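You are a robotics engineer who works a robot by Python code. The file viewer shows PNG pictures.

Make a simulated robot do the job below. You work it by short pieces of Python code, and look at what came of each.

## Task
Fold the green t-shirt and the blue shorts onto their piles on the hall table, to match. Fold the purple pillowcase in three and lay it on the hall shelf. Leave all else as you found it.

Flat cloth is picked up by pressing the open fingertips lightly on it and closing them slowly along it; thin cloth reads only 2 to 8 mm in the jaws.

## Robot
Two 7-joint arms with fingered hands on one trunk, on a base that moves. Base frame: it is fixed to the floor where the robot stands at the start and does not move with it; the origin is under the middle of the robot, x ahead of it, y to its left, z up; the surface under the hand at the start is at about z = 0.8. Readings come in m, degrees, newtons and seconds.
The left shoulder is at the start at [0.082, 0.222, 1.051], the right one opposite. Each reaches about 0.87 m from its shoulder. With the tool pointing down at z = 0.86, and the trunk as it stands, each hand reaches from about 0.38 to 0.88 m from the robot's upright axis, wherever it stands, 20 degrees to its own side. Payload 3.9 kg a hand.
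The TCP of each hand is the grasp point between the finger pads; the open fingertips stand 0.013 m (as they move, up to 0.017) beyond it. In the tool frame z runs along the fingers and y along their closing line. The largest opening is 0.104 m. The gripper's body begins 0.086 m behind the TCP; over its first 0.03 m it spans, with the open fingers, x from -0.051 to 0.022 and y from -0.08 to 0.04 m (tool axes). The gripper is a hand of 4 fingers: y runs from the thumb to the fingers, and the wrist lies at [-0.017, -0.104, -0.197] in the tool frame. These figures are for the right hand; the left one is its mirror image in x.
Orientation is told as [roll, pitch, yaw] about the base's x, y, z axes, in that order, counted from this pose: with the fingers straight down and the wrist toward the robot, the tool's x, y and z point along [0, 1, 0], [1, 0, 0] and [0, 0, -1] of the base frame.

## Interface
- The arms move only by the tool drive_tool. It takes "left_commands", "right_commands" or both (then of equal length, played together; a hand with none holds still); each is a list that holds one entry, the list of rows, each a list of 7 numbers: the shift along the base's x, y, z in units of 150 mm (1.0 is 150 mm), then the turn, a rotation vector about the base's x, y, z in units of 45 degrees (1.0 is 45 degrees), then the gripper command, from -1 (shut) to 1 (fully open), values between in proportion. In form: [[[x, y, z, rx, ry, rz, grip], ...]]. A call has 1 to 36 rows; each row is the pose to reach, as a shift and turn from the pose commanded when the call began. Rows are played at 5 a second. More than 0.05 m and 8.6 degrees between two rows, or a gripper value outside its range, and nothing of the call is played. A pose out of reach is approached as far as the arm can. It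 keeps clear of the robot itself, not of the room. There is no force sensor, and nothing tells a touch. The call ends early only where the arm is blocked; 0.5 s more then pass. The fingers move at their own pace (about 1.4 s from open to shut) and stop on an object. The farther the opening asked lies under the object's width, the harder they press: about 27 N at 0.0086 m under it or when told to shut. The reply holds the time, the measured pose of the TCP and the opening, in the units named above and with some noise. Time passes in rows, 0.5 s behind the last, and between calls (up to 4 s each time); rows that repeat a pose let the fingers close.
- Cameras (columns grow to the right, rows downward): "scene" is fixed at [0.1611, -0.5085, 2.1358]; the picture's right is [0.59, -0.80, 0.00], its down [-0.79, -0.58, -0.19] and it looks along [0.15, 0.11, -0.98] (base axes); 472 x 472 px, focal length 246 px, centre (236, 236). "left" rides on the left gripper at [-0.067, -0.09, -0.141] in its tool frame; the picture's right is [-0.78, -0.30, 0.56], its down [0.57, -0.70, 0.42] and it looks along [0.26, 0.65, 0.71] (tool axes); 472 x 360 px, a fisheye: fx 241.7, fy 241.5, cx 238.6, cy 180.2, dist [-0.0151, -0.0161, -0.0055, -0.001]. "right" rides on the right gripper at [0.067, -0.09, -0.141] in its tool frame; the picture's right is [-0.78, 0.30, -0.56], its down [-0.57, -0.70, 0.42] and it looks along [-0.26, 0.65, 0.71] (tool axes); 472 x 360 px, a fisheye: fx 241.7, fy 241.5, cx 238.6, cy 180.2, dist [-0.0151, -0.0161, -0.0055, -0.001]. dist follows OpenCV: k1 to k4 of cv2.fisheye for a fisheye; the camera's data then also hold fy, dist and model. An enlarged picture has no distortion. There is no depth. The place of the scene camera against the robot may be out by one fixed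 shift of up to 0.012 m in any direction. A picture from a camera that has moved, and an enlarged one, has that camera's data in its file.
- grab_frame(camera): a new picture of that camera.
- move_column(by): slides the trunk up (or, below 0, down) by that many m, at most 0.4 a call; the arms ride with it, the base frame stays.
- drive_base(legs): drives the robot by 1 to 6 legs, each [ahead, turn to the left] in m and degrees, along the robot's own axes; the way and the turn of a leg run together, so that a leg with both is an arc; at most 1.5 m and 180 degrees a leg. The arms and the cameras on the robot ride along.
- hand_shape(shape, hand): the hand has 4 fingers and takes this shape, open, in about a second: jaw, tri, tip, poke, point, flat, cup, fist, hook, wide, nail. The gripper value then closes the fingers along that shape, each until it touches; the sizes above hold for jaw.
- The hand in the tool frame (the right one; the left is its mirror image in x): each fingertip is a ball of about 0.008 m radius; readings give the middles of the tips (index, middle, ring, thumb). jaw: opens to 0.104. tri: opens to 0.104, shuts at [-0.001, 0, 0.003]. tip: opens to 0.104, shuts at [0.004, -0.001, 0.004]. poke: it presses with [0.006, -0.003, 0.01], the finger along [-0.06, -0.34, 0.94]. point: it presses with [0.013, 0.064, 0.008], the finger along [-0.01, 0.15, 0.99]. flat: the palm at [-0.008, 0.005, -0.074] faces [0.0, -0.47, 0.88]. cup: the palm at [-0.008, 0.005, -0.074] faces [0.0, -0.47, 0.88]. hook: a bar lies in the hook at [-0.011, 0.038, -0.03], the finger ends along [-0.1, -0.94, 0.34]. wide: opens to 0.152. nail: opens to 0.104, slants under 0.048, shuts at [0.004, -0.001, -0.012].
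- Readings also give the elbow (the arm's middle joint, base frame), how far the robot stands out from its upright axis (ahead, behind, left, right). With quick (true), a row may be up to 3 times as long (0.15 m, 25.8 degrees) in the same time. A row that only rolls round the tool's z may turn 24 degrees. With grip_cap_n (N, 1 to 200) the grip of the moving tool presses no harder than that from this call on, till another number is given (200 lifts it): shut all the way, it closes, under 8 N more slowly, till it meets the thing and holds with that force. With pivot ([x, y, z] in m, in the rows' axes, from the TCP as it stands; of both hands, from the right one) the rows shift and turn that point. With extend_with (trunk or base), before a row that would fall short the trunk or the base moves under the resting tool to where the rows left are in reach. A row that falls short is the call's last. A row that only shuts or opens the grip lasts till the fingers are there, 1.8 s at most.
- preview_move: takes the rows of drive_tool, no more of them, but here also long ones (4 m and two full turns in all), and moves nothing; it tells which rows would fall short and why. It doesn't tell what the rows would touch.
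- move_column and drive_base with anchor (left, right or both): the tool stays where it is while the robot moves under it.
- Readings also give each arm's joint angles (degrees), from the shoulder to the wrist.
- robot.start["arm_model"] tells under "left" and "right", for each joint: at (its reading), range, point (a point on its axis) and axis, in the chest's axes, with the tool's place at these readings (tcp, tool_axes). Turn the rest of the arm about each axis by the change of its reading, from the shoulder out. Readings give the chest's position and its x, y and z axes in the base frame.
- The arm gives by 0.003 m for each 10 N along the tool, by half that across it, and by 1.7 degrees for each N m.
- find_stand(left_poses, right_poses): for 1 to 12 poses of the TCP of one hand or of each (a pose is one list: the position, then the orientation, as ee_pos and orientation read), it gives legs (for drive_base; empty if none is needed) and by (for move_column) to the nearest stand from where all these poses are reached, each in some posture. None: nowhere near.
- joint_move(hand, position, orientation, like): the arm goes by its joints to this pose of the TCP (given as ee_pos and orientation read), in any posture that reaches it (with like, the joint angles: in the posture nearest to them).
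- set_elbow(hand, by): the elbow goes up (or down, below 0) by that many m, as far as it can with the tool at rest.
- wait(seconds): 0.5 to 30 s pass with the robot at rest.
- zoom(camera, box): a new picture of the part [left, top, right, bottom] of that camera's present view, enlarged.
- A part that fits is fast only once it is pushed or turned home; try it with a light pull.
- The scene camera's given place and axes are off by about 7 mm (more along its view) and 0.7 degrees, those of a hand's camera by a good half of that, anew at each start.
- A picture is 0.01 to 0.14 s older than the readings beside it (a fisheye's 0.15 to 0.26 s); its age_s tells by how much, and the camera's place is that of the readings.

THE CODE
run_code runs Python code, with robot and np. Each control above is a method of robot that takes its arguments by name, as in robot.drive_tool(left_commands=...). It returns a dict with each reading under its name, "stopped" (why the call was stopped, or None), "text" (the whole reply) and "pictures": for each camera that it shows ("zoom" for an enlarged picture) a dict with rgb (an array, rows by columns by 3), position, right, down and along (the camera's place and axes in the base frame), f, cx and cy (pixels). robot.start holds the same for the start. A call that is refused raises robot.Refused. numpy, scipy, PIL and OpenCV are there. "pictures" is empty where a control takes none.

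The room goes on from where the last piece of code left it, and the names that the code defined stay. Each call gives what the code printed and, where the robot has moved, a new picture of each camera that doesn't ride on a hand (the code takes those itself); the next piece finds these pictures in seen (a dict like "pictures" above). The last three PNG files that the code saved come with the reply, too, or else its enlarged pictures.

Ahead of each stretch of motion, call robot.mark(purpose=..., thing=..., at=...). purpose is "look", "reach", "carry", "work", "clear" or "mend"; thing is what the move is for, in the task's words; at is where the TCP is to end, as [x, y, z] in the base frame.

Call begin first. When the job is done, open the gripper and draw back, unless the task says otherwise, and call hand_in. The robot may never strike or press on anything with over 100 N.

Request:
begin()

```text
The code runs in /workdir/runs/start0.
time: 0.0
left_ee_pos: [0.5452, 0.2669, 0.9843]
left_orientation: [-0.1, 0.0, 0.0]
left_gripper_width: 0.1038
left_shape: jaw
left_fingertips: [[-0.0122, 0.0584, 0.003], [0.0111, 0.0597, 0.0043], [0.0355, 0.0602, 0.0003], [-0.0001, -0.0602, 0.0005]]
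left_joint angles: [34.7, 49.3, -3.8, 125.6, 48.4, -108.5, 38.4]
left_elbow: [0.2466, 0.4228, 0.92]
right_ee_pos: [0.5756, -0.2125, 1.0151]
right_orientation: [-0.1, 0.0, 0.1]
right_gripper_width: 0.1037
right_shape: jaw
right_fingertips: [[0.012, 0.0584, 0.0036], [-0.0104, 0.06, 0.0035], [-0.0351, 0.0584, -0.0003], [-0.0003, -0.0597, 0.0008]]
right_joint angles: [56.4, 70.2, -29.8, 120.9, 66.2, -92.2, 54.6]
right_elbow: [0.2564, -0.4569, 1.0424]
trunk travel left (down, up): [-0.5, 0.44]
robot x, y, heading: [-0.0002, 0.0019, -0.0]
stands out: [0.653, 0.238, 0.501, 0.532]
chest position: [0.0005, -0.0002, 1.0509]
chest axes: [[1.0, 0.0, -0.0002], [0.0, 1.0, 0.0], [0.0002, 0.0, 1.0]]
at 0 s; pictures: scene
```

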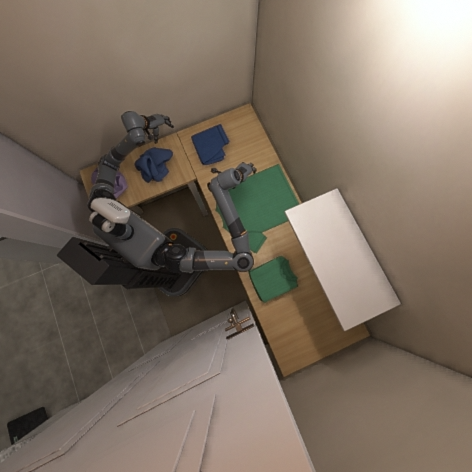

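```python
from PIL import Image
import cv2, json
print(robot.start.keys())
print({k:(v if k!='rgb' else v.shape) for k,v in robot.start['pictures']['scene'].items()})
def save(p,name,s=1):
    im=Image.fromarray(np.asarray(p['rgb']).astype(np.uint8))
    if s!=1: im=im.resize((int(im.width*s),int(im.height*s)),Image.LANCZOS)
    im.save(name)
z=robot.zoom(camera='scene',box=[70,90,330,350])
print(z['pictures'].keys())
p=z['pictures']['zoom']; print({k:(v if k!='rgb' else v.shape) for k,v in p.items()})
save(p,'z1.png')
for c in ['left','right']:
    r=robot.grab_frame(camera=c); p=r['pictures'][c]; save(p,c+'.png',2)
    print({k:(v if k!='rgb' else v.shape) for k,v in p.items()})
print(robot.start['arm_model'])
```

```text
dict_keys(['stopped', 'text', 'time', 'left_ee_pos', 'left_orientation', 'left_gripper_width', 'left_shape', 'left_fingertips', 'left_joint angles', 'left_elbow', 'right_ee_pos', 'right_orientation', 'right_gripper_width', 'right_shape', 'right_fingertips', 'right_joint angles', 'right_elbow', 'trunk travel left (down, up)', 'robot x, y, heading', 'stands out', 'chest position', 'chest axes', 'pictures', 'arm_model'])
{'position': array([ 0.1611, -0.5085,  2.1358]), 'right': array([ 0.5948, -0.8039,  0.    ]), 'down': array([-0.7888, -0.5837, -0.1925]), 'along': array([ 0.1547,  0.1145, -0.9813]), 'f': 246.0, 'cx': 236.0, 'cy': 236.0, 'age_s': 0.085, 'rgb': (472, 472, 3)}
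dict_keys(['zoom'])
{'position': array([ 0.1611, -0.5085,  2.1358]), 'right': array([ 0.5948, -0.8039,  0.    ]), 'down': array([-0.7888, -0.5837, -0.1925]), 'along': array([ 0.1547,  0.1145, -0.9813]), 'f': 446.6, 'cx': 301.4, 'cy': 265.0, 'age_s': 0.085, 'rgb': (472, 472, 3)}
{'position': array([0.455 , 0.1987, 1.1263]), 'right': array([-0.2973, -0.7748, -0.5579]), 'down': array([-0.7009,  0.5739, -0.4235]), 'along': array([ 0.6484,  0.2651, -0.7136]), 'f': 241.7, 'cx': 238.6, 'cy': 180.2, 'fy': 241.5, 'dist': array([-0.0151, -0.0161, -0.0055, -0.001 ]), 'model': 'fisheye', 'age_s': 0.156, 'rgb': (360, 472, 3)}
{'position': array([ 0.4864, -0.146 ,  1.1555]), 'right': array([ 0.2983, -0.7755,  0.5564]), 'down': array([-0.7006, -0.5739, -0.4241]), 'along': array([ 0.6482, -0.2633, -0.7145]), 'f': 241.7, 'cx': 238.6, 'cy': 180.2, 'fy': 241.5, 'dist': array([-0.0151, -0.0161, -0.0055, -0.001 ]), 'model': 'fisheye', 'age_s': 0.215, 'rgb': (360, 472, 3)}
{'left': {'at': [34.73, 49.26, -3.84, 125.6, 48.44, -108.54, 38.39], 'range': [[-66.0, 170.0], [-23.0, 147.0], [-147.0, 147.0], [2.0, 144.0], [-164.0, 164.0], [-115.0, 115.0], [-172.0, 172.0]], 'point': [[0.0698, 0.1535, -0.0039], [0.0815, 0.222, -0.0004], [0.1234, 0.2838, -0.0445], [0.2462, 0.4218, -0.1326], [0.3163, 0.3712, -0.0597], [0.44, 0.283, 0.1258], [0.4731, 0.283, 0.0819]], 'axis': [[0.0001, -0.9553, -0.2955], [0.8218, -0.1684, 0.5444], [-0.4828, -0.7131, 0.5083], [0.247, -0.6678, -0.7022], [-0.4021, 0.5887, -0.7013], [-0.4959, -0.7839, -0.3737], [-0.6019, 0.0, 0.7986]], 'slides': [False, False, False, False, False, False, False], 'tcp': [0.5445, 0.2662, -0.0707], 'tool_axes': [[-0.0001, 1.0, -0.0001], [1.0, 0.0001, 0.0], [0.0, -0.0001, -1.0]]}, 'right': {'at': [56.45, 70.19, -29.79, 120.85, 66.17, -92.23, 54.59],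 'range': [[-66.0, 170.0], [-23.0, 147.0], [-147.0, 147.0], [2.0, 144.0], [-164.0, 164.0], [-115.0, 115.0], [-172.0, 172.0]], 'point': [[0.0698, -0.1535, -0.0039], [0.0869, -0.2203, 0.0049], [0.1304, -0.2951, -0.0022], [0.2561, -0.4565, -0.007], [0.3291, -0.383, 0.0383], [0.4708, -0.2298, 0.1564], [0.5039, -0.2298, 0.1125]], 'axis': [[-0.0001, -0.9553, 0.2955], [-0.5526, -0.2463, -0.7963], [0.5015, -0.8613, -0.0817], [-0.3032, -0.2634, 0.9158], [0.4384, 0.8147, 0.3795], [0.6515, -0.5789, 0.4903], [0.6017, 0.0005, -0.7987]], 'slides': [False, False, False, False, False, False, False], 'tcp': [0.5752, -0.2129, -0.0402], 'tool_axes': [[-0.0008, 1.0, 0.0001], [1.0, 0.0008, -0.0002], [-0.0002, 0.0001, -1.0]]}}
at 0 s; pictures: z1.png, left.png, right.png
```

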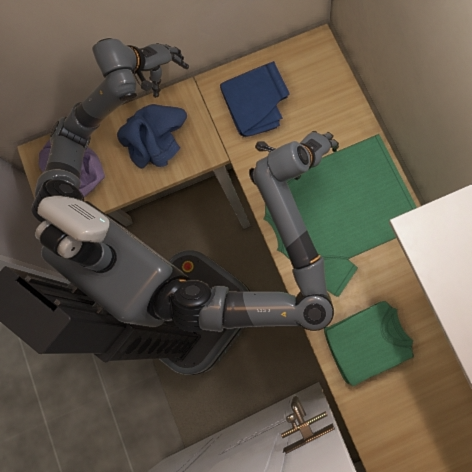

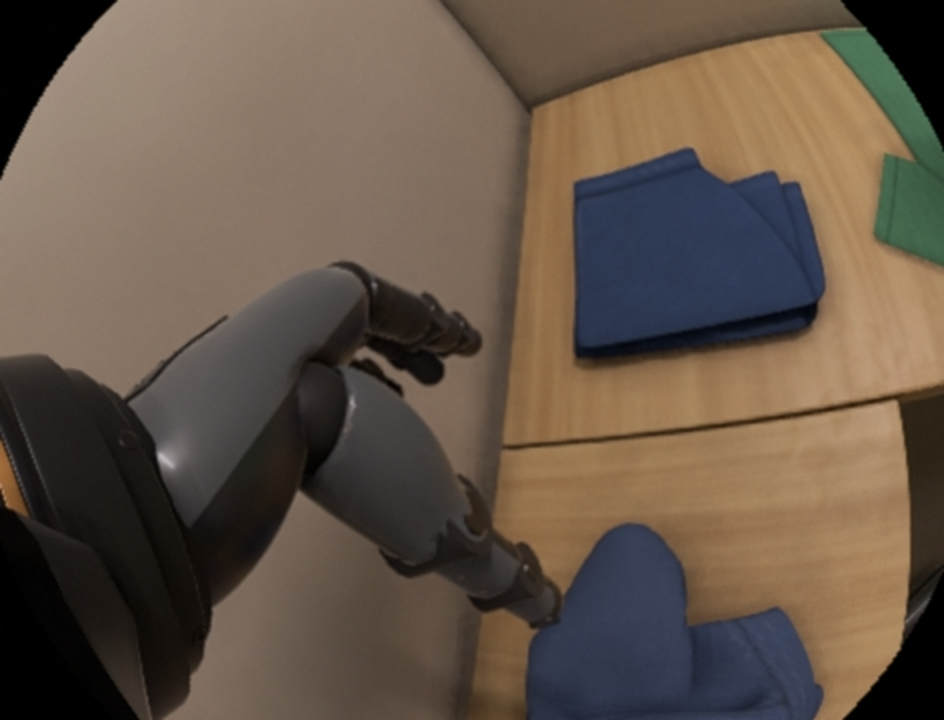

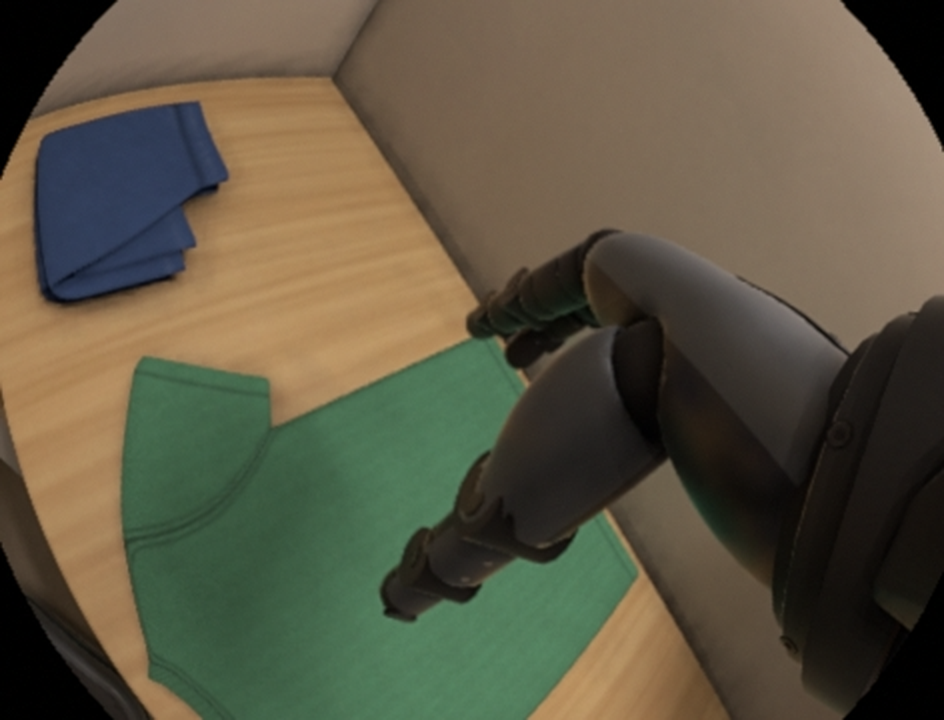

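```python
def ray(p,u,v):
    if p.get('model')=='fisheye':
        K=np.array([[p['f'],0,p['cx']],[0,p['fy'],p['cy']],[0,0,1]])
        xd=(u-p['cx'])/p['f']; yd=(v-p['cy'])/p['fy']
        td=np.hypot(xd,yd); th=td; k=p['dist']
        for _ in range(20):
            t2=th*th
            fv=th*(1+k[0]*t2+k[1]*t2**2+k[2]*t2**3+k[3]*t2**4)-td
            dv=1+3*k[0]*t2+5*k[1]*t2**2+7*k[2]*t2**3+9*k[3]*t2**4
            th-=fv/dv
        s=np.sin(th)/max(td,1e-9)
        d=np.array([xd*s,yd*s,np.cos(th)])
    else:
        d=np.array([(u-p['cx'])/p['f'],(v-p['cy'])/p['f'],1.])
    D=d[0]*np.array(p['right'])+d[1]*np.array(p['down'])+d[2]*np.array(p['along'])
    return np.array(p['position']),D/np.linalg.norm(D)
def hit(p,u,v,z):
    o,d=ray(p,u,v); return o+d*(z-o[2])/d[2]
def proj(p,P):
    P=np.asarray(P,float); Q=P-np.array(p['position'])
    x=Q@np.array(p['right']); y=Q@np.array(p['down']); zz=Q@np.array(p['along'])
    if p.get('model')=='fisheye':
        r=np.hypot(x,y); th=np.arctan2(r,zz); k=p['dist']; t2=th*th
        td=th*(1+k[0]*t2+k[1]*t2**2+k[2]*t2**3+k[3]*t2**4)
        s=td/np.maximum(r,1e-9)
        u=p['cx']+p['f']*x*s; v=p['cy']+p['fy']*y*s
        u=np.where(th>1.4,-1e4,u)
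        return u,v
    u=p['cx']+p['f']*x/zz; v=p['cy']+p['f']*y/zz
    return np.where(zz>0,u,-1e4),v
def tri(obs):
    A=np.zeros((3,3));b=np.zeros(3);R=[]
    for p,u,v in obs:
        o,d=ray(p,u,v);M=np.eye(3)-np.outer(d,d);A+=M;b+=M@o;R.append((o,M))
    X=np.linalg.solve(A,b)
    return X,[float(np.linalg.norm(M@(X-o))) for o,M in R]
def ortho(p,xr,yr,z,res=0.001,name=None,grid=0.1,gain=1.0):
    # picture: up = +x, left = +y
    xs=np.arange(xr[1],xr[0],-res); ys=np.arange(yr[1],yr[0],-res)
    X,Y=np.meshgrid(xs,ys,indexing='ij')
    P=np.stack([X,Y,np.full_like(X,z)],-1)
    u,v=proj(p,P)
    im=cv2.remap(np.asarray(p['rgb']).astype(np.uint8),u.astype(np.float32),v.astype(np.float32),cv2.INTER_CUBIC)
    if gain!=1: im=np.clip(im.astype(float)*gain,0,255).astype(np.uint8)
    im=np.ascontiguousarray(im)
    if grid:
        ov=im.copy()
        for gx in np.arange(np.ceil(xr[0]/grid)*grid,xr[1],grid):
            r=int(round((xr[1]-gx)/res)); cv2.line(ov,(0,r),(im.shape[1],r),(255,255,255),1)
        for gy in np.arange(np.ceil(yr[0]/grid)*grid,yr[1],grid):
            c=int(round((yr[1]-gy)/res)); cv2.line(ov,(c,0),(c,im.shape[0]),(255,255,255),1)
        im=cv2.addWeighted(ov,0.3,im,0.7,0)
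        for gx in np.arange(np.ceil(xr[0]/grid)*grid,xr[1],grid):
            r=int(round((xr[1]-gx)/res)); cv2.putText(im,'%.2f'%gx,(2,r-2),0,0.42,(255,255,0),1,cv2.LINE_AA)
        for gy in np.arange(np.ceil(yr[0]/grid)*grid,yr[1],grid):
            c=int(round((yr[1]-gy)/res)); cv2.putText(im,'%.2f'%gy,(c+2,12),0,0.42,(255,255,0),1,cv2.LINE_AA)
    if name: Image.fromarray(im).save(name)
    return im
S0=robot.grab_frame(camera='scene')['pictures']['scene']
L0=robot.grab_frame(camera='left')['pictures']['left']
R0=robot.grab_frame(camera='right')['pictures']['right']
Z0=robot.zoom(camera='scene',box=[70,90,330,350])['pictures']['zoom']
print('far table corner',tri([(L0,531/2,108/2),(R0,333/2,77/2),(Z0,329,25)]))
print('sleeve corner',tri([(L0,886/2,154/2),(R0,269/2,379/2)]))
print('sleeve corner2',tri([(L0,875/2,235/2),(R0,142/2,357/2)]))
print('hem corner',tri([(L0,822/2,33/2),(R0,492/2,334/2),(Z0,379,135)]))
print('shorts pile',tri([(L0,693/2,149/2),(R0,228/2,178/2)]))
print('shorts pile',tri([(L0,575/2,183/2),(R0,199/2,102/2),(Z0,274,62)]))
ortho(S0,(-0.4,1.4),(-1.5,0.7),0.8,0.002,'o1.png')
```

```text
far table corner (array([1.1115998 , 0.09102648, 0.78053633]), [0.0012091317695142412, 0.013222734352015634, 0.014235247511622418])
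sleeve corner (array([ 0.65632581, -0.12094   ,  0.80311183]), [0.00154956555458575, 0.0015495655545859465])
sleeve corner2 (array([ 0.6052593 , -0.0278923 ,  0.80383811]), [0.0007690039508184051, 0.000769003950818636])
hem corner (array([ 0.86935793, -0.29400037,  0.78586628]), [0.005013007208723996, 0.007372496746811124, 0.004534862653589997])
shorts pile (array([0.78491167, 0.0317623 , 0.82265889]), [0.001177076526945466, 0.001177076526945399])
shorts pile (array([0.86232633, 0.13819323, 0.81212515]), [0.002145886510299862, 0.011393919906936927, 0.011943209705429092])
at 0 s; pictures: o1.png
```

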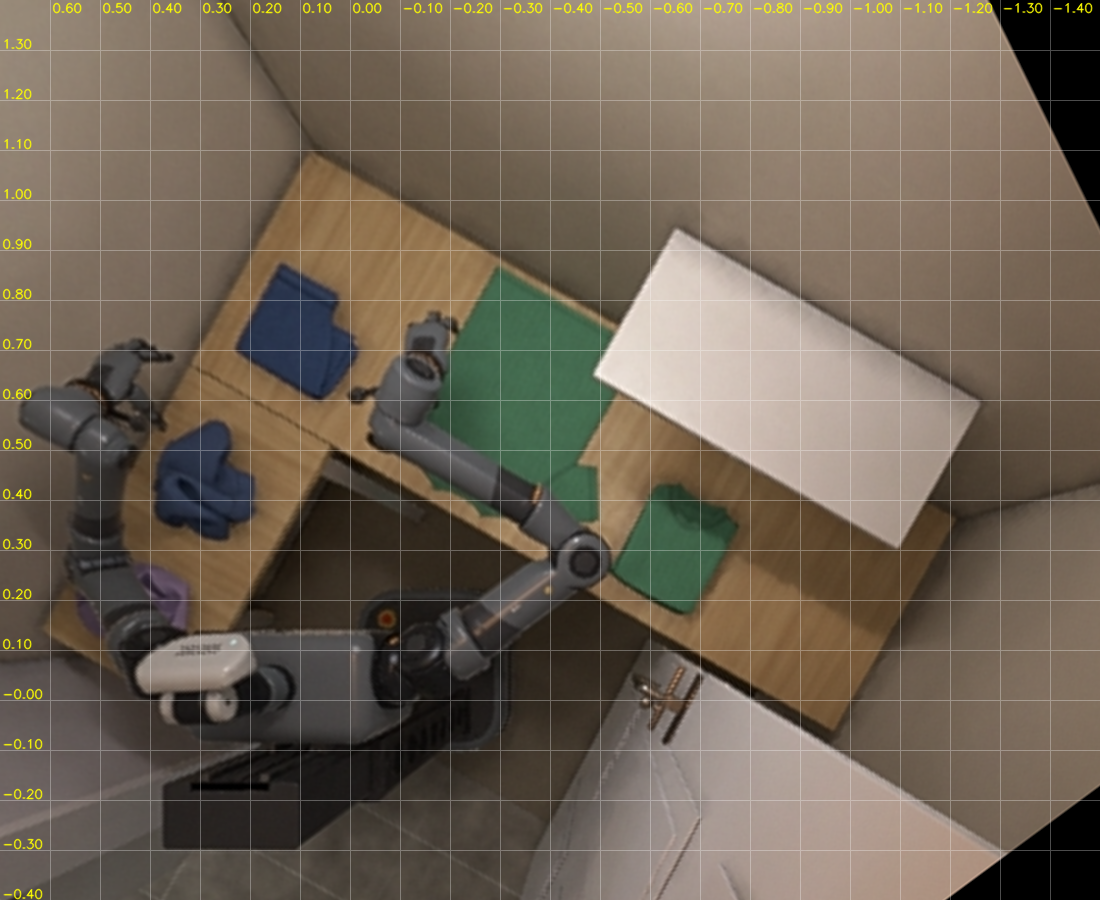

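```python
def zm(box,cam='scene'):
    return robot.zoom(camera=cam,box=[int(b) for b in box])['pictures']['zoom']
Zg=zm([235,240,315,320]); save(Zg,'zg.png',2)
Zb=zm([170,105,250,185]); save(Zb,'zb.png',2)
Zc=zm([85,130,185,230]); save(Zc,'zc.png',2)
```

```text
at 0 s; pictures: zg.png, zb.png, zc.png
```

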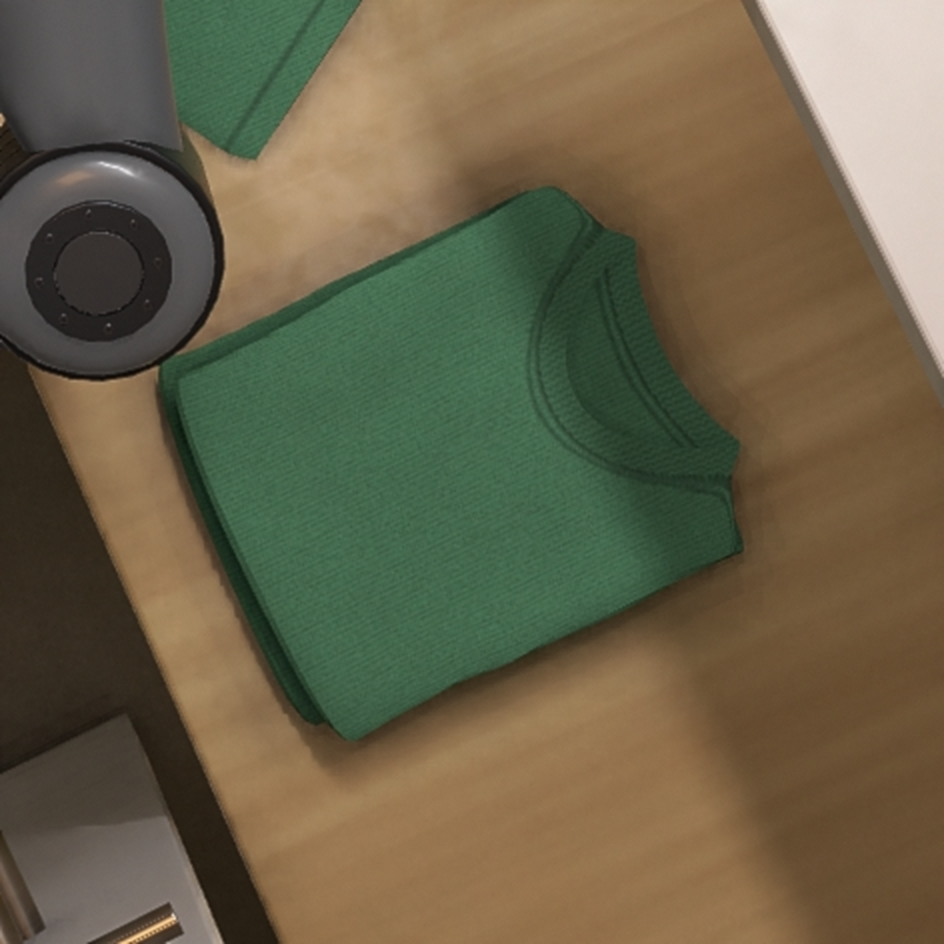

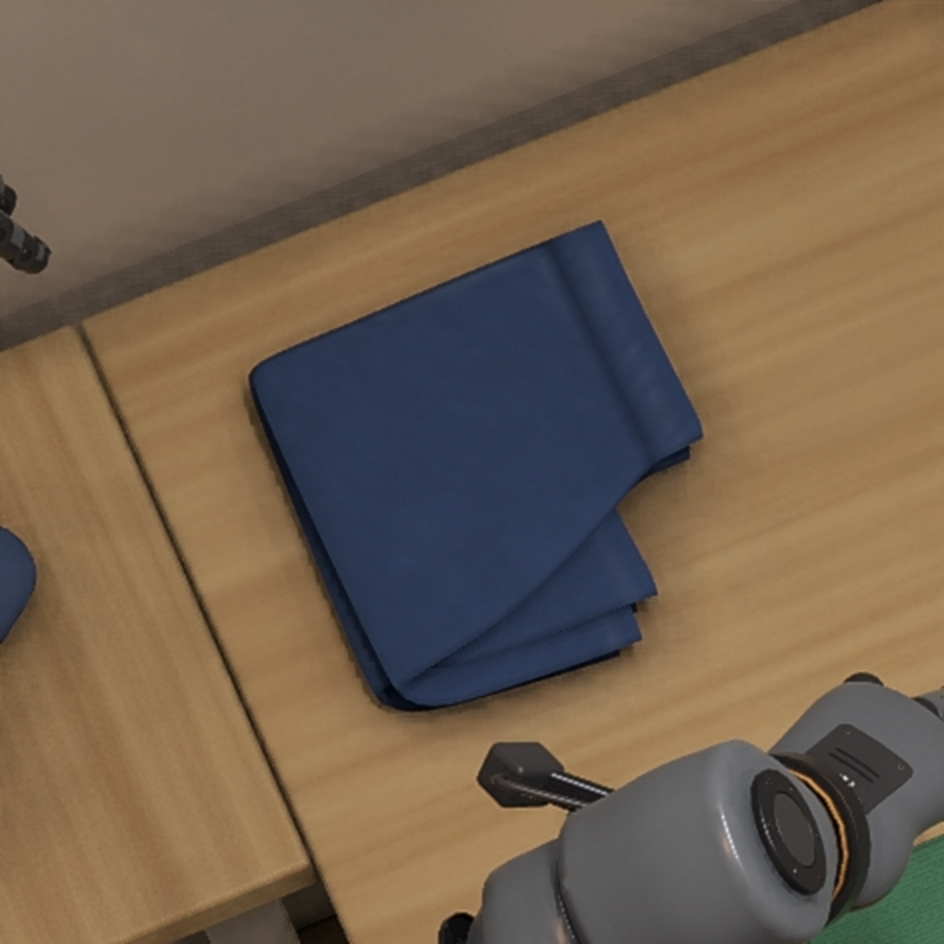

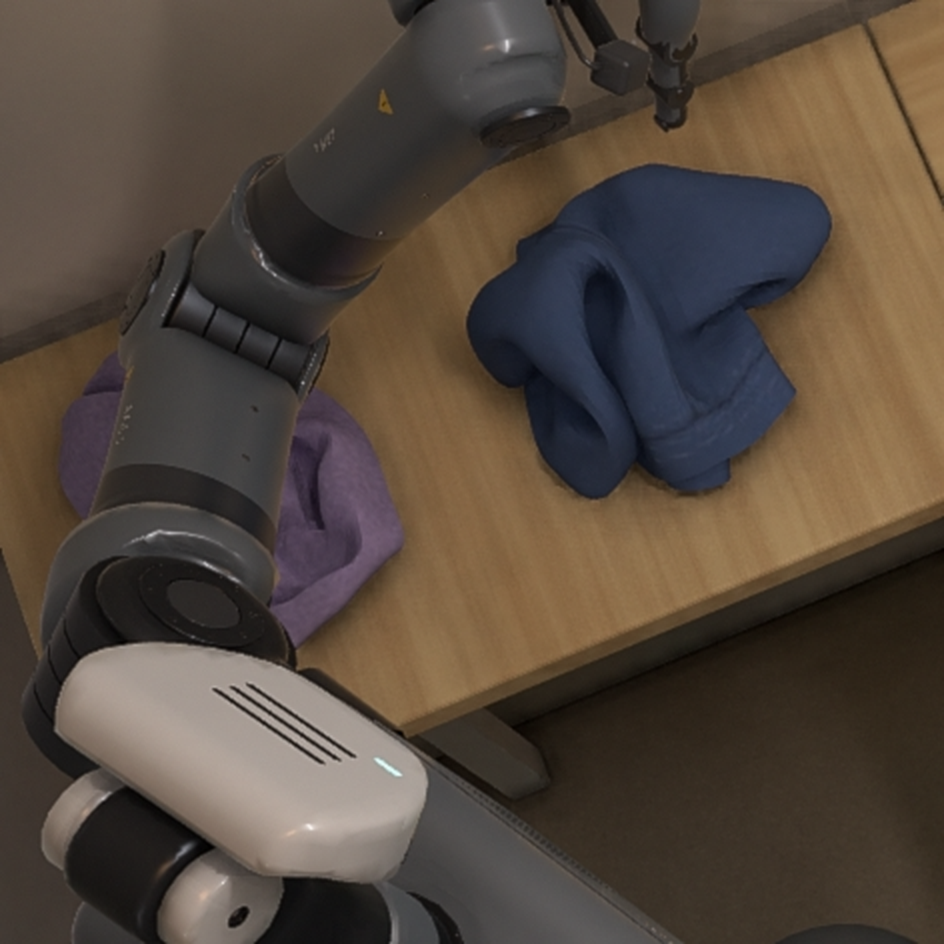

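```python
H=np.radians(-29.3)
def setH(h):
    global H,A_,B_
    H=h; A_=np.array([np.cos(H),np.sin(H),0]); B_=np.array([-np.sin(H),np.cos(H),0])
setH(H)
def W(a,b,z=0): return A_*a+B_*b+np.array([0,0,z])
def T(P):
    P=np.asarray(P,float); return np.array([P[:2]@A_[:2],P[:2]@B_[:2],P[2] if len(P)>2 else 0])
SC_OFF=np.zeros(3)
def grid_draw(im,ar,br,res,grid):
    ov=im.copy()
    ga=np.arange(np.ceil(ar[0]/grid-1e-6)*grid,ar[1],grid); gb=np.arange(np.ceil(br[0]/grid-1e-6)*grid,br[1],grid)
    for g in ga:
        r=int(round((ar[1]-g)/res)); cv2.line(ov,(0,r),(im.shape[1],r),(255,255,255),1)
    for g in gb:
        c=int(round((br[1]-g)/res)); cv2.line(ov,(c,0),(c,im.shape[0]),(255,255,255),1)
    im=cv2.addWeighted(ov,0.22,im,0.78,0)
    for g in ga:
        r=int(round((ar[1]-g)/res)); cv2.putText(im,'%.2f'%g,(2,r-2),0,0.42,(255,255,0),1,cv2.LINE_AA)
    for g in gb:
        c=int(round((br[1]-g)/res)); cv2.putText(im,'%.2f'%g,(c+2,12),0,0.42,(255,255,0),1,cv2.LINE_AA)
    return im
def orthoT(ps,ar,br,z=0.8,res=0.001,name=None,grid=0.05,gain=1.0):
    if isinstance(ps,dict): ps=[ps]
    aa=np.arange(ar[1],ar[0],-res); bb=np.arange(br[1],br[0],-res)
    Aa,Bb=np.meshgrid(aa,bb,indexing='ij')
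    P=Aa[...,None]*A_+Bb[...,None]*B_+np.array([0,0,z])
    out=np.zeros(Aa.shape+(3,),np.uint8)
    for p in ps:
        u,v=proj(p,P); h,w=p['rgb'].shape[:2]
        im=cv2.remap(np.asarray(p['rgb']).astype(np.uint8),u.astype(np.float32),v.astype(np.float32),cv2.INTER_CUBIC)
        m=(u>=2)&(u<w-3)&(v>=2)&(v<h-3)
        out[m]=im[m]
    if gain!=1: out=np.clip(out.astype(float)*gain,0,255).astype(np.uint8)
    if grid: out=grid_draw(out,ar,br,res,grid)
    if name: Image.fromarray(out).save(name)
    return out
SCN=S0
def tiles(ar,br,z=0.8,size=80):
    C=np.array([W(a,b,z) for a in ar for b in br]); u,v=proj(SCN,C)
    u0,u1,v0,v1=max(u.min()-2,0),min(u.max()+2,472),max(v.min()-2,0),min(v.max()+2,472)
    nu=max(1,int(np.ceil((u1-u0-2)/(size-2)))); nv=max(1,int(np.ceil((v1-v0-2)/(size-2))))
    out=[]
    for i in range(nu):
        for j in range(nv):
            x=int(min(u0+i*(size-2),472-size)); y=int(min(v0+j*(size-2),472-size))
            out.append(zm([x,y,x+size,y+size]))
    return out
def top(ar,br,z=0.8,res=0.001,name='top.png',size=80,grid=0.05,gain=1.2):
    global last_tiles
    last_tiles=tiles(ar,br,z,size)
    return orthoT(last_tiles,ar,br,z,res,name,grid,gain)
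import time
t=time.time()
im=top((0.3,1.0),(-0.65,0.65),0.8,0.001,'top.png'); T0=last_tiles
print(time.time()-t,len(T0))
```

```text
11.338802099227905 12
at 0 s; pictures: top.png
```

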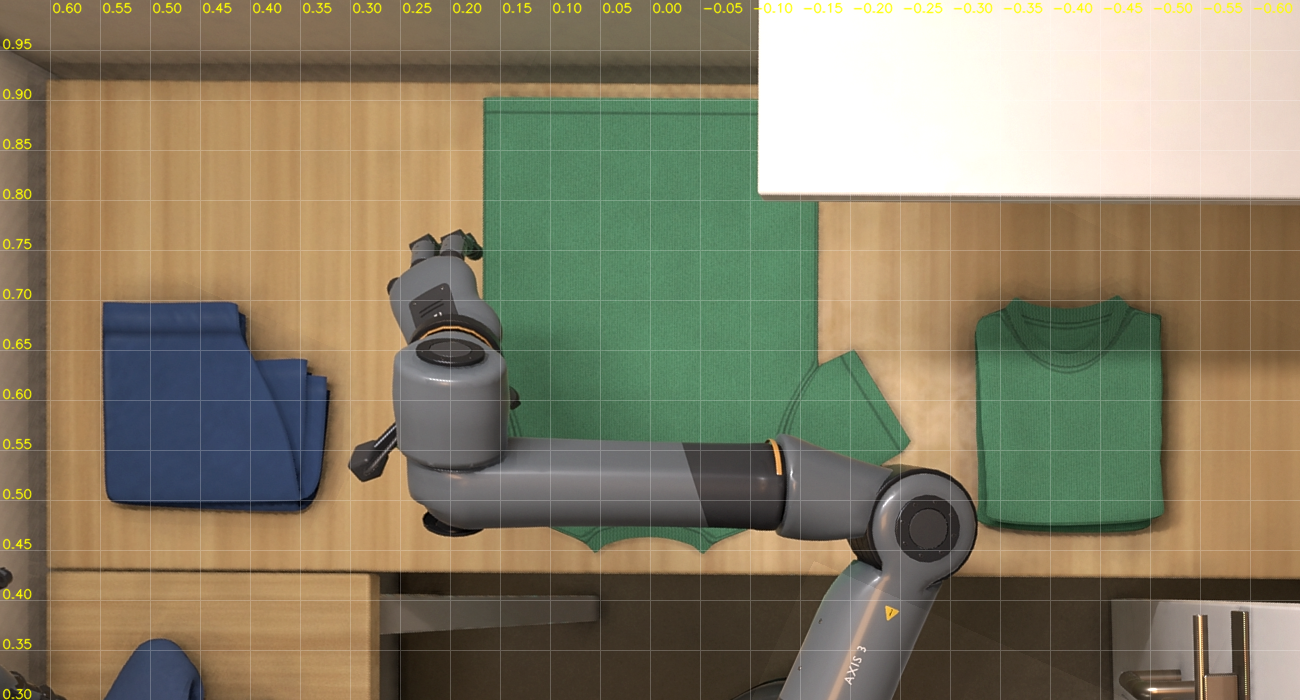

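```python
Zf=zm([50,150,270,370]); save(Zf,'zf.png',2)
Tf=tiles((-0.6,0.6),(-0.7,0.7),0.0,100)
orthoT(Tf,(-0.6,0.6),(-0.7,0.7),0.0,0.0015,'floor.png',0.1,1.8)
Ts=tiles((-0.3,0.5),(0.1,0.7),0.8,80)
orthoT(Ts,(-0.3,0.5),(0.1,0.7),0.8,0.001,'side.png',0.05,1.3)
print(T(S0['position']))
```

```text
[ 0.38934134 -0.36460771  2.1358    ]
at 0 s; pictures: zf.png, floor.png, side.png
```

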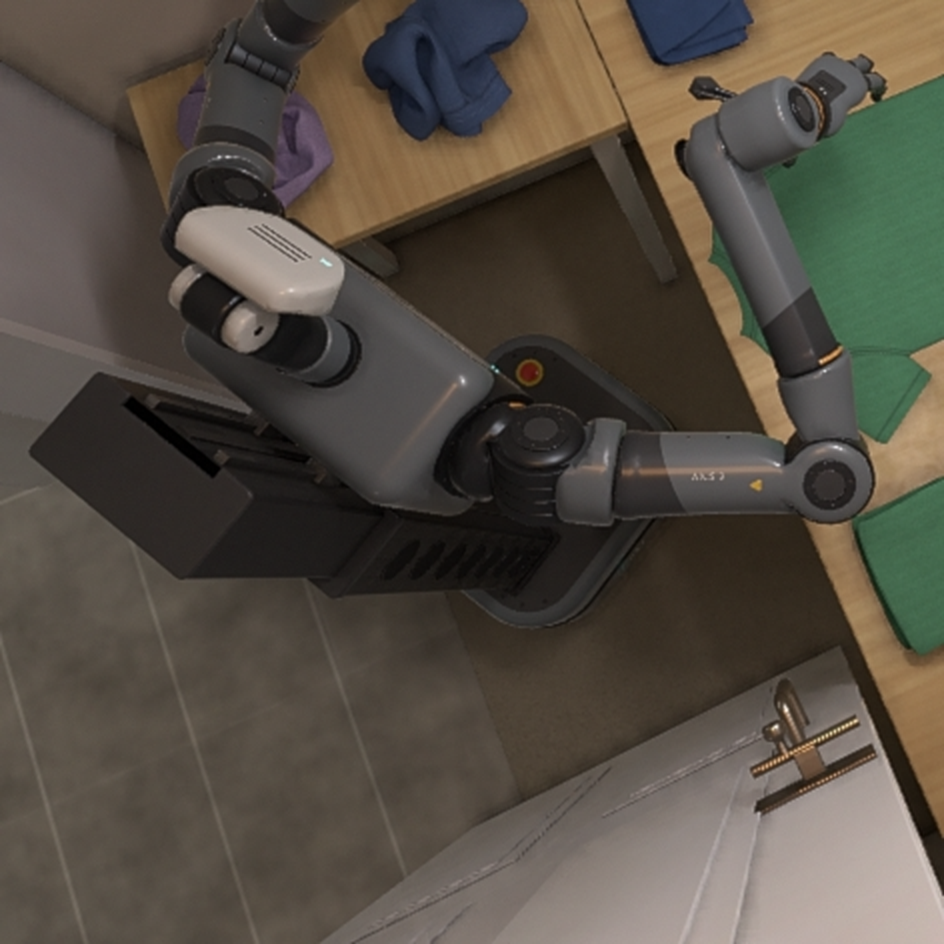

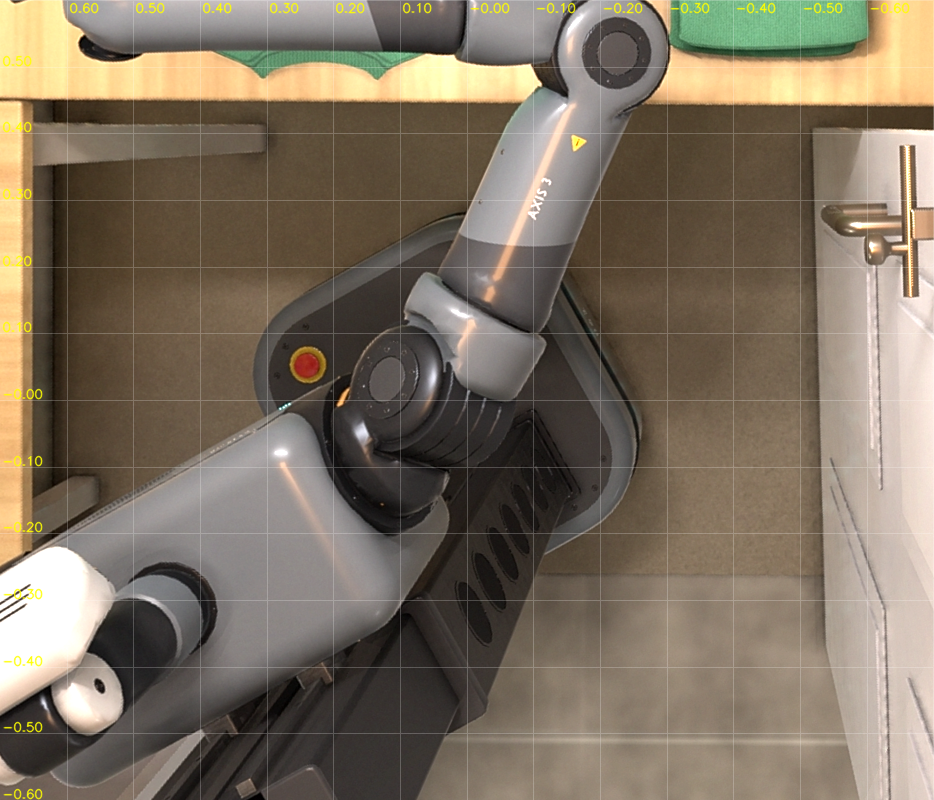

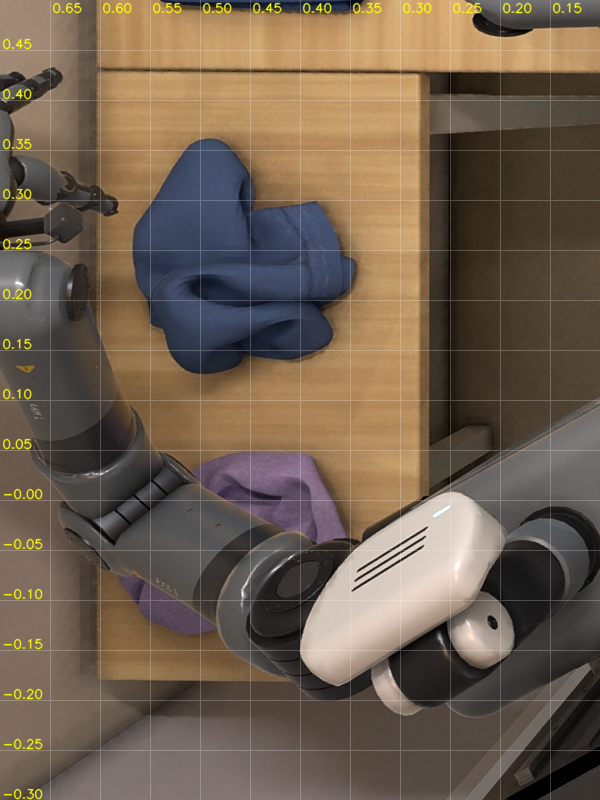

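```python
Zh=zm([205,285,285,365]); save(Zh,'zh.png',1.5)
Zd=zm([0,110,160,270]); save(Zd,'zd.png',2)
Zs=zm([265,175,425,335]); save(Zs,'zs.png',2)
r=robot.preview_move(right_commands=[[[0.3,0,0,0,0,0,1],[2,0,-1,0,0,0,1]]]); print(r['text'])
```

```text
right hand would fall short: row 2 (row 2: the arm is stretched; short by 0.045 m and 0.0 degrees; no clear posture reaches the last pose from here; it does with the base 0.1 m ahead and 0.0 to the left; with extend_with the robot looks for a place from which the rows are in reach)
right fingertips at the last pose, as now bent (base frame): [[0.934, -0.201, 0.861], [0.935, -0.224, 0.86], [0.934, -0.248, 0.864], [0.815, -0.213, 0.863]]
at 0 s; pictures: scene, zh.png, zd.png, zs.png
```

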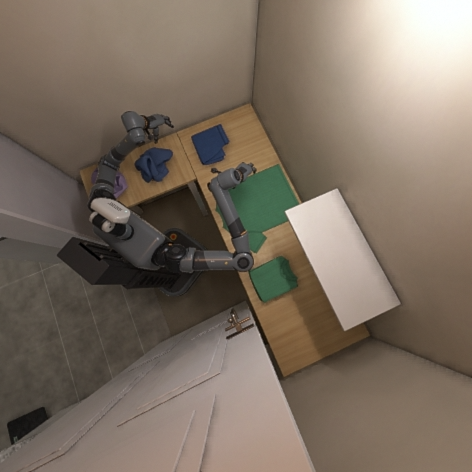

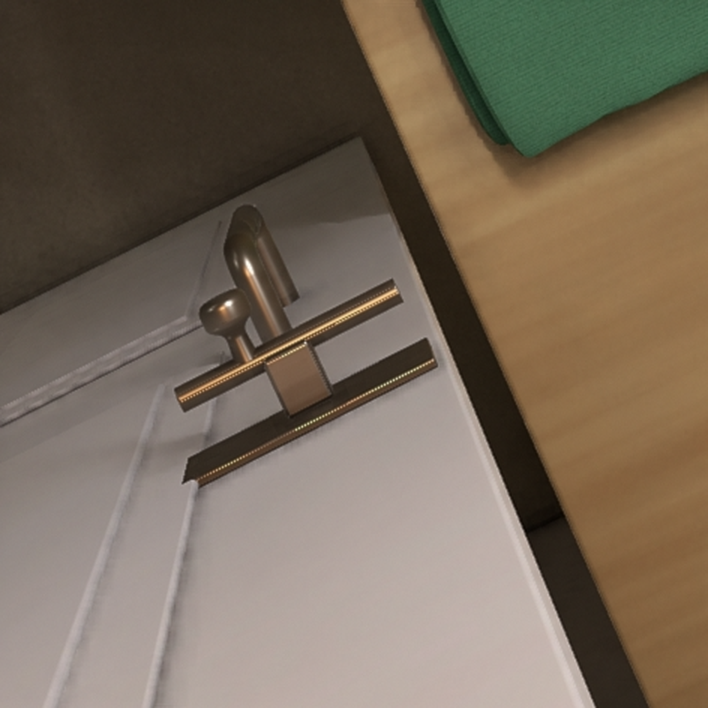

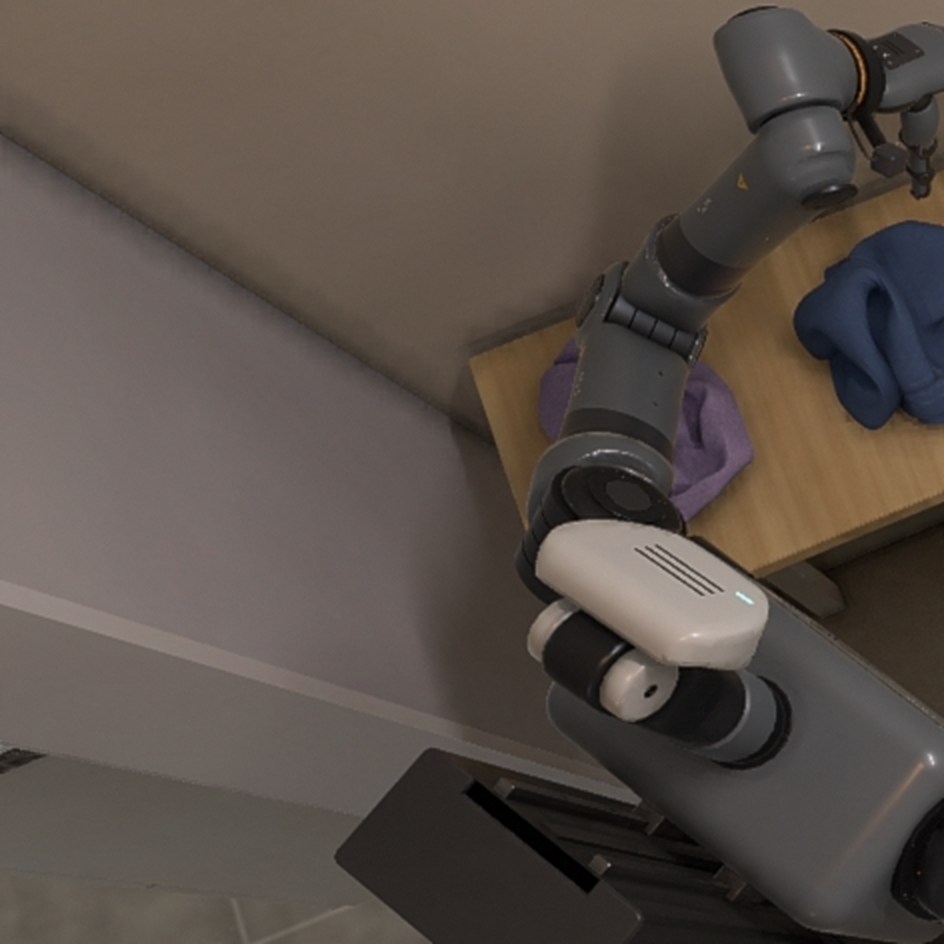

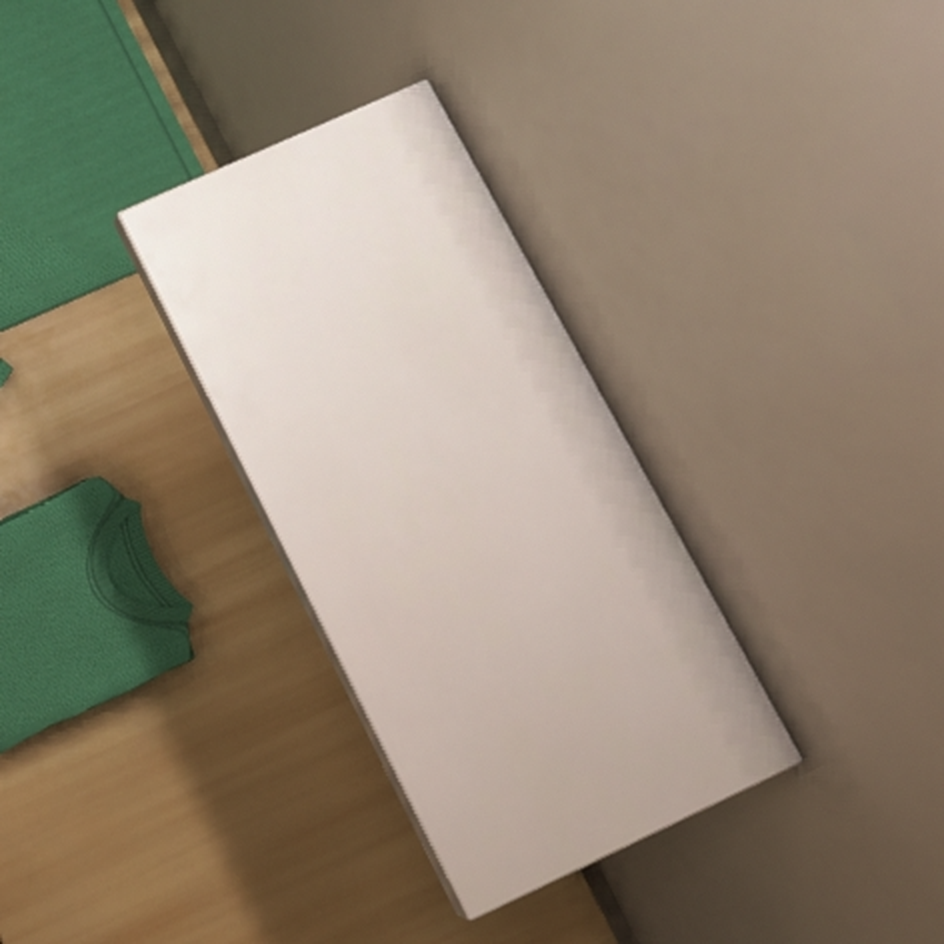

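```python
def hitT(p,u,v,axis,val):
    o,d=ray(p,u,v); o=T(o); d=T(d); return np.round(o+d*(val-o[axis])/d[axis],3)
print('corner',hitT(Zd,0,65,1,0.62),hitT(Zd,245,220,1,0.62))
print('jamb',hitT(Zd,0,295,0,-0.26),hitT(Zd,300,398,0,-0.26),hitT(Zd,0,375,0,-0.36))
print('wall corner',hitT(S0,259,0,1,0.62),hitT(S0,253,100,1,0.62))
for a in (0.925,0.935,0.945):
    P=hitT(Zs,428/2,80/2,0,a); Q=hitT(Zs,802/2,760/2,0,a)
    print('shelf',P,Q,hitT(Zs,118/2,213/2,2,P[2]),hitT(Zs,470/2,920/2,2,P[2]))
print('door',hitT(Zh,360/1.5,138/1.5,2,0.01),hitT(Zh,0,312/1.5,2,0.01))
print('plate',hitT(Zh,437/1.5,365/1.5,1,-0.52),hitT(Zh,195/1.5,487/1.5,1,-0.52))
print('handle low',hitT(Zh,288/1.5,300/1.5,1,-0.52))
for b in(-0.45,-0.46): print(hitT(Zh,240/1.5,208/1.5,1,b),hitT(Zh,215/1.5,295/1.5,1,b))

from scipy.spatial.transform import Rotation as Rot
from scipy.optimize import least_squares
AM=robot.start['arm_model']
def fk(hand,q):
    m=AM[hand]; dq=np.radians(np.array(q)-np.array(m['at']))
    R=np.eye(3); t=np.zeros(3); pts=[]; axs=[]
    for i in range(7):
        p=np.array(m['point'][i]); ax=np.array(m['axis'][i]); ax=ax/np.linalg.norm(ax)
        pts.append(R@p+t); axs.append(R@ax)
        Ri=Rot.from_rotvec(ax*dq[i]).as_matrix()
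        t=R@(p-Ri@p)+t; R=R@Ri
    return R@np.array(m['tcp'])+t, R@np.array(m['tool_axes']).T, np.array(pts), np.array(axs)
for h in('left','right'):
    t,R,pts,axs=fk(h,AM[h]['at']); print(h,np.round(np.linalg.norm(np.diff(pts,axis=0),axis=1),3),np.round(R.T@(pts[5]-t),3),np.round(R.T@(pts[6]-t),3))
```

```text
corner [-0.262  0.62   1.2  ] [-0.255  0.62   0.635]
jamb [-0.26   0.207  1.308] [-0.26   0.185  0.656] [-0.36   0.166  1.214]
wall corner [0.933 0.62  1.348] [0.948 0.62  0.794]
shelf [ 0.925 -0.185  1.187] [ 0.925 -0.685  1.18 ] [ 0.687 -0.183  1.187] [ 0.683 -0.68   1.187]
shelf [ 0.935 -0.182  1.169] [ 0.935 -0.69   1.162] [ 0.692 -0.179  1.169] [ 0.688 -0.686  1.169]
shelf [ 0.945 -0.178  1.151] [ 0.945 -0.696  1.144] [ 0.698 -0.176  1.151] [ 0.694 -0.692  1.151]
door [ 0.408 -0.52   0.01 ] [ 0.037 -0.526  0.01 ]
plate [ 0.389 -0.52   1.244] [ 0.286 -0.52   1.257]
handle low [ 0.328 -0.52   0.872]
[ 0.333 -0.45   1.052] [ 0.328 -0.45   1.344]
[ 0.326 -0.46   0.925] [ 0.321 -0.46   1.252]
left [0.07  0.087 0.205 0.113 0.24  0.055] [ 0.017 -0.104 -0.197] [ 0.017 -0.071 -0.153]
right [0.07  0.087 0.205 0.113 0.24  0.055] [-0.017 -0.104 -0.197] [-0.017 -0.071 -0.153]
at 0 s; pictures: none, as the robot has not moved
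```

```python
R00=np.array([[0,1,0],[1,0,0],[0,0,-1.]]).T
def Rori(o): return Rot.from_euler('xyz',o,degrees=True).as_matrix()@R00
st=robot.start
def tips(s,h):
    return np.array(s[h+'_ee_pos'])+np.array(s[h+'_fingertips'])@Rori(s[h+'_orientation']).T
def overlay(p,P,name,s=2):
    im=cv2.resize(np.asarray(p['rgb']).astype(np.uint8),None,fx=s,fy=s,interpolation=cv2.INTER_CUBIC)
    im=np.clip(im*1.4,0,255).astype(np.uint8)
    u,v=proj(p,np.array(P))
    for i,(a,b) in enumerate(zip(u,v)):
        c=(int((a+.5)*s),int((b+.5)*s)); cv2.circle(im,c,3,(255,0,0),-1); cv2.putText(im,str(i),(c[0]+4,c[1]),0,0.5,(255,255,0),1)
    Image.fromarray(im).save(name); return np.c_[(u+.5)*s,(v+.5)*s]
Zl=zm([130,95,210,175])
print(overlay(Zl,list(tips(st,'left'))+[L0['position']],'cl.png'))
orthoT(R0,(0.4,1.0),(-0.2,0.65),0.802,0.001,'r_o.png',0.05,1.3)
orthoT(L0,(0.2,1.0),(0.1,0.7),0.802,0.001,'l_o.png',0.05,1.3)
```

```text
[[462.63769968 375.67134556]
 [424.87532087 347.58668805]
 [380.806959   311.94480717]
 [266.99192532 552.67982359]
 [228.64420554 494.59009061]]
at 0 s; pictures: cl.png, r_o.png, l_o.png
```

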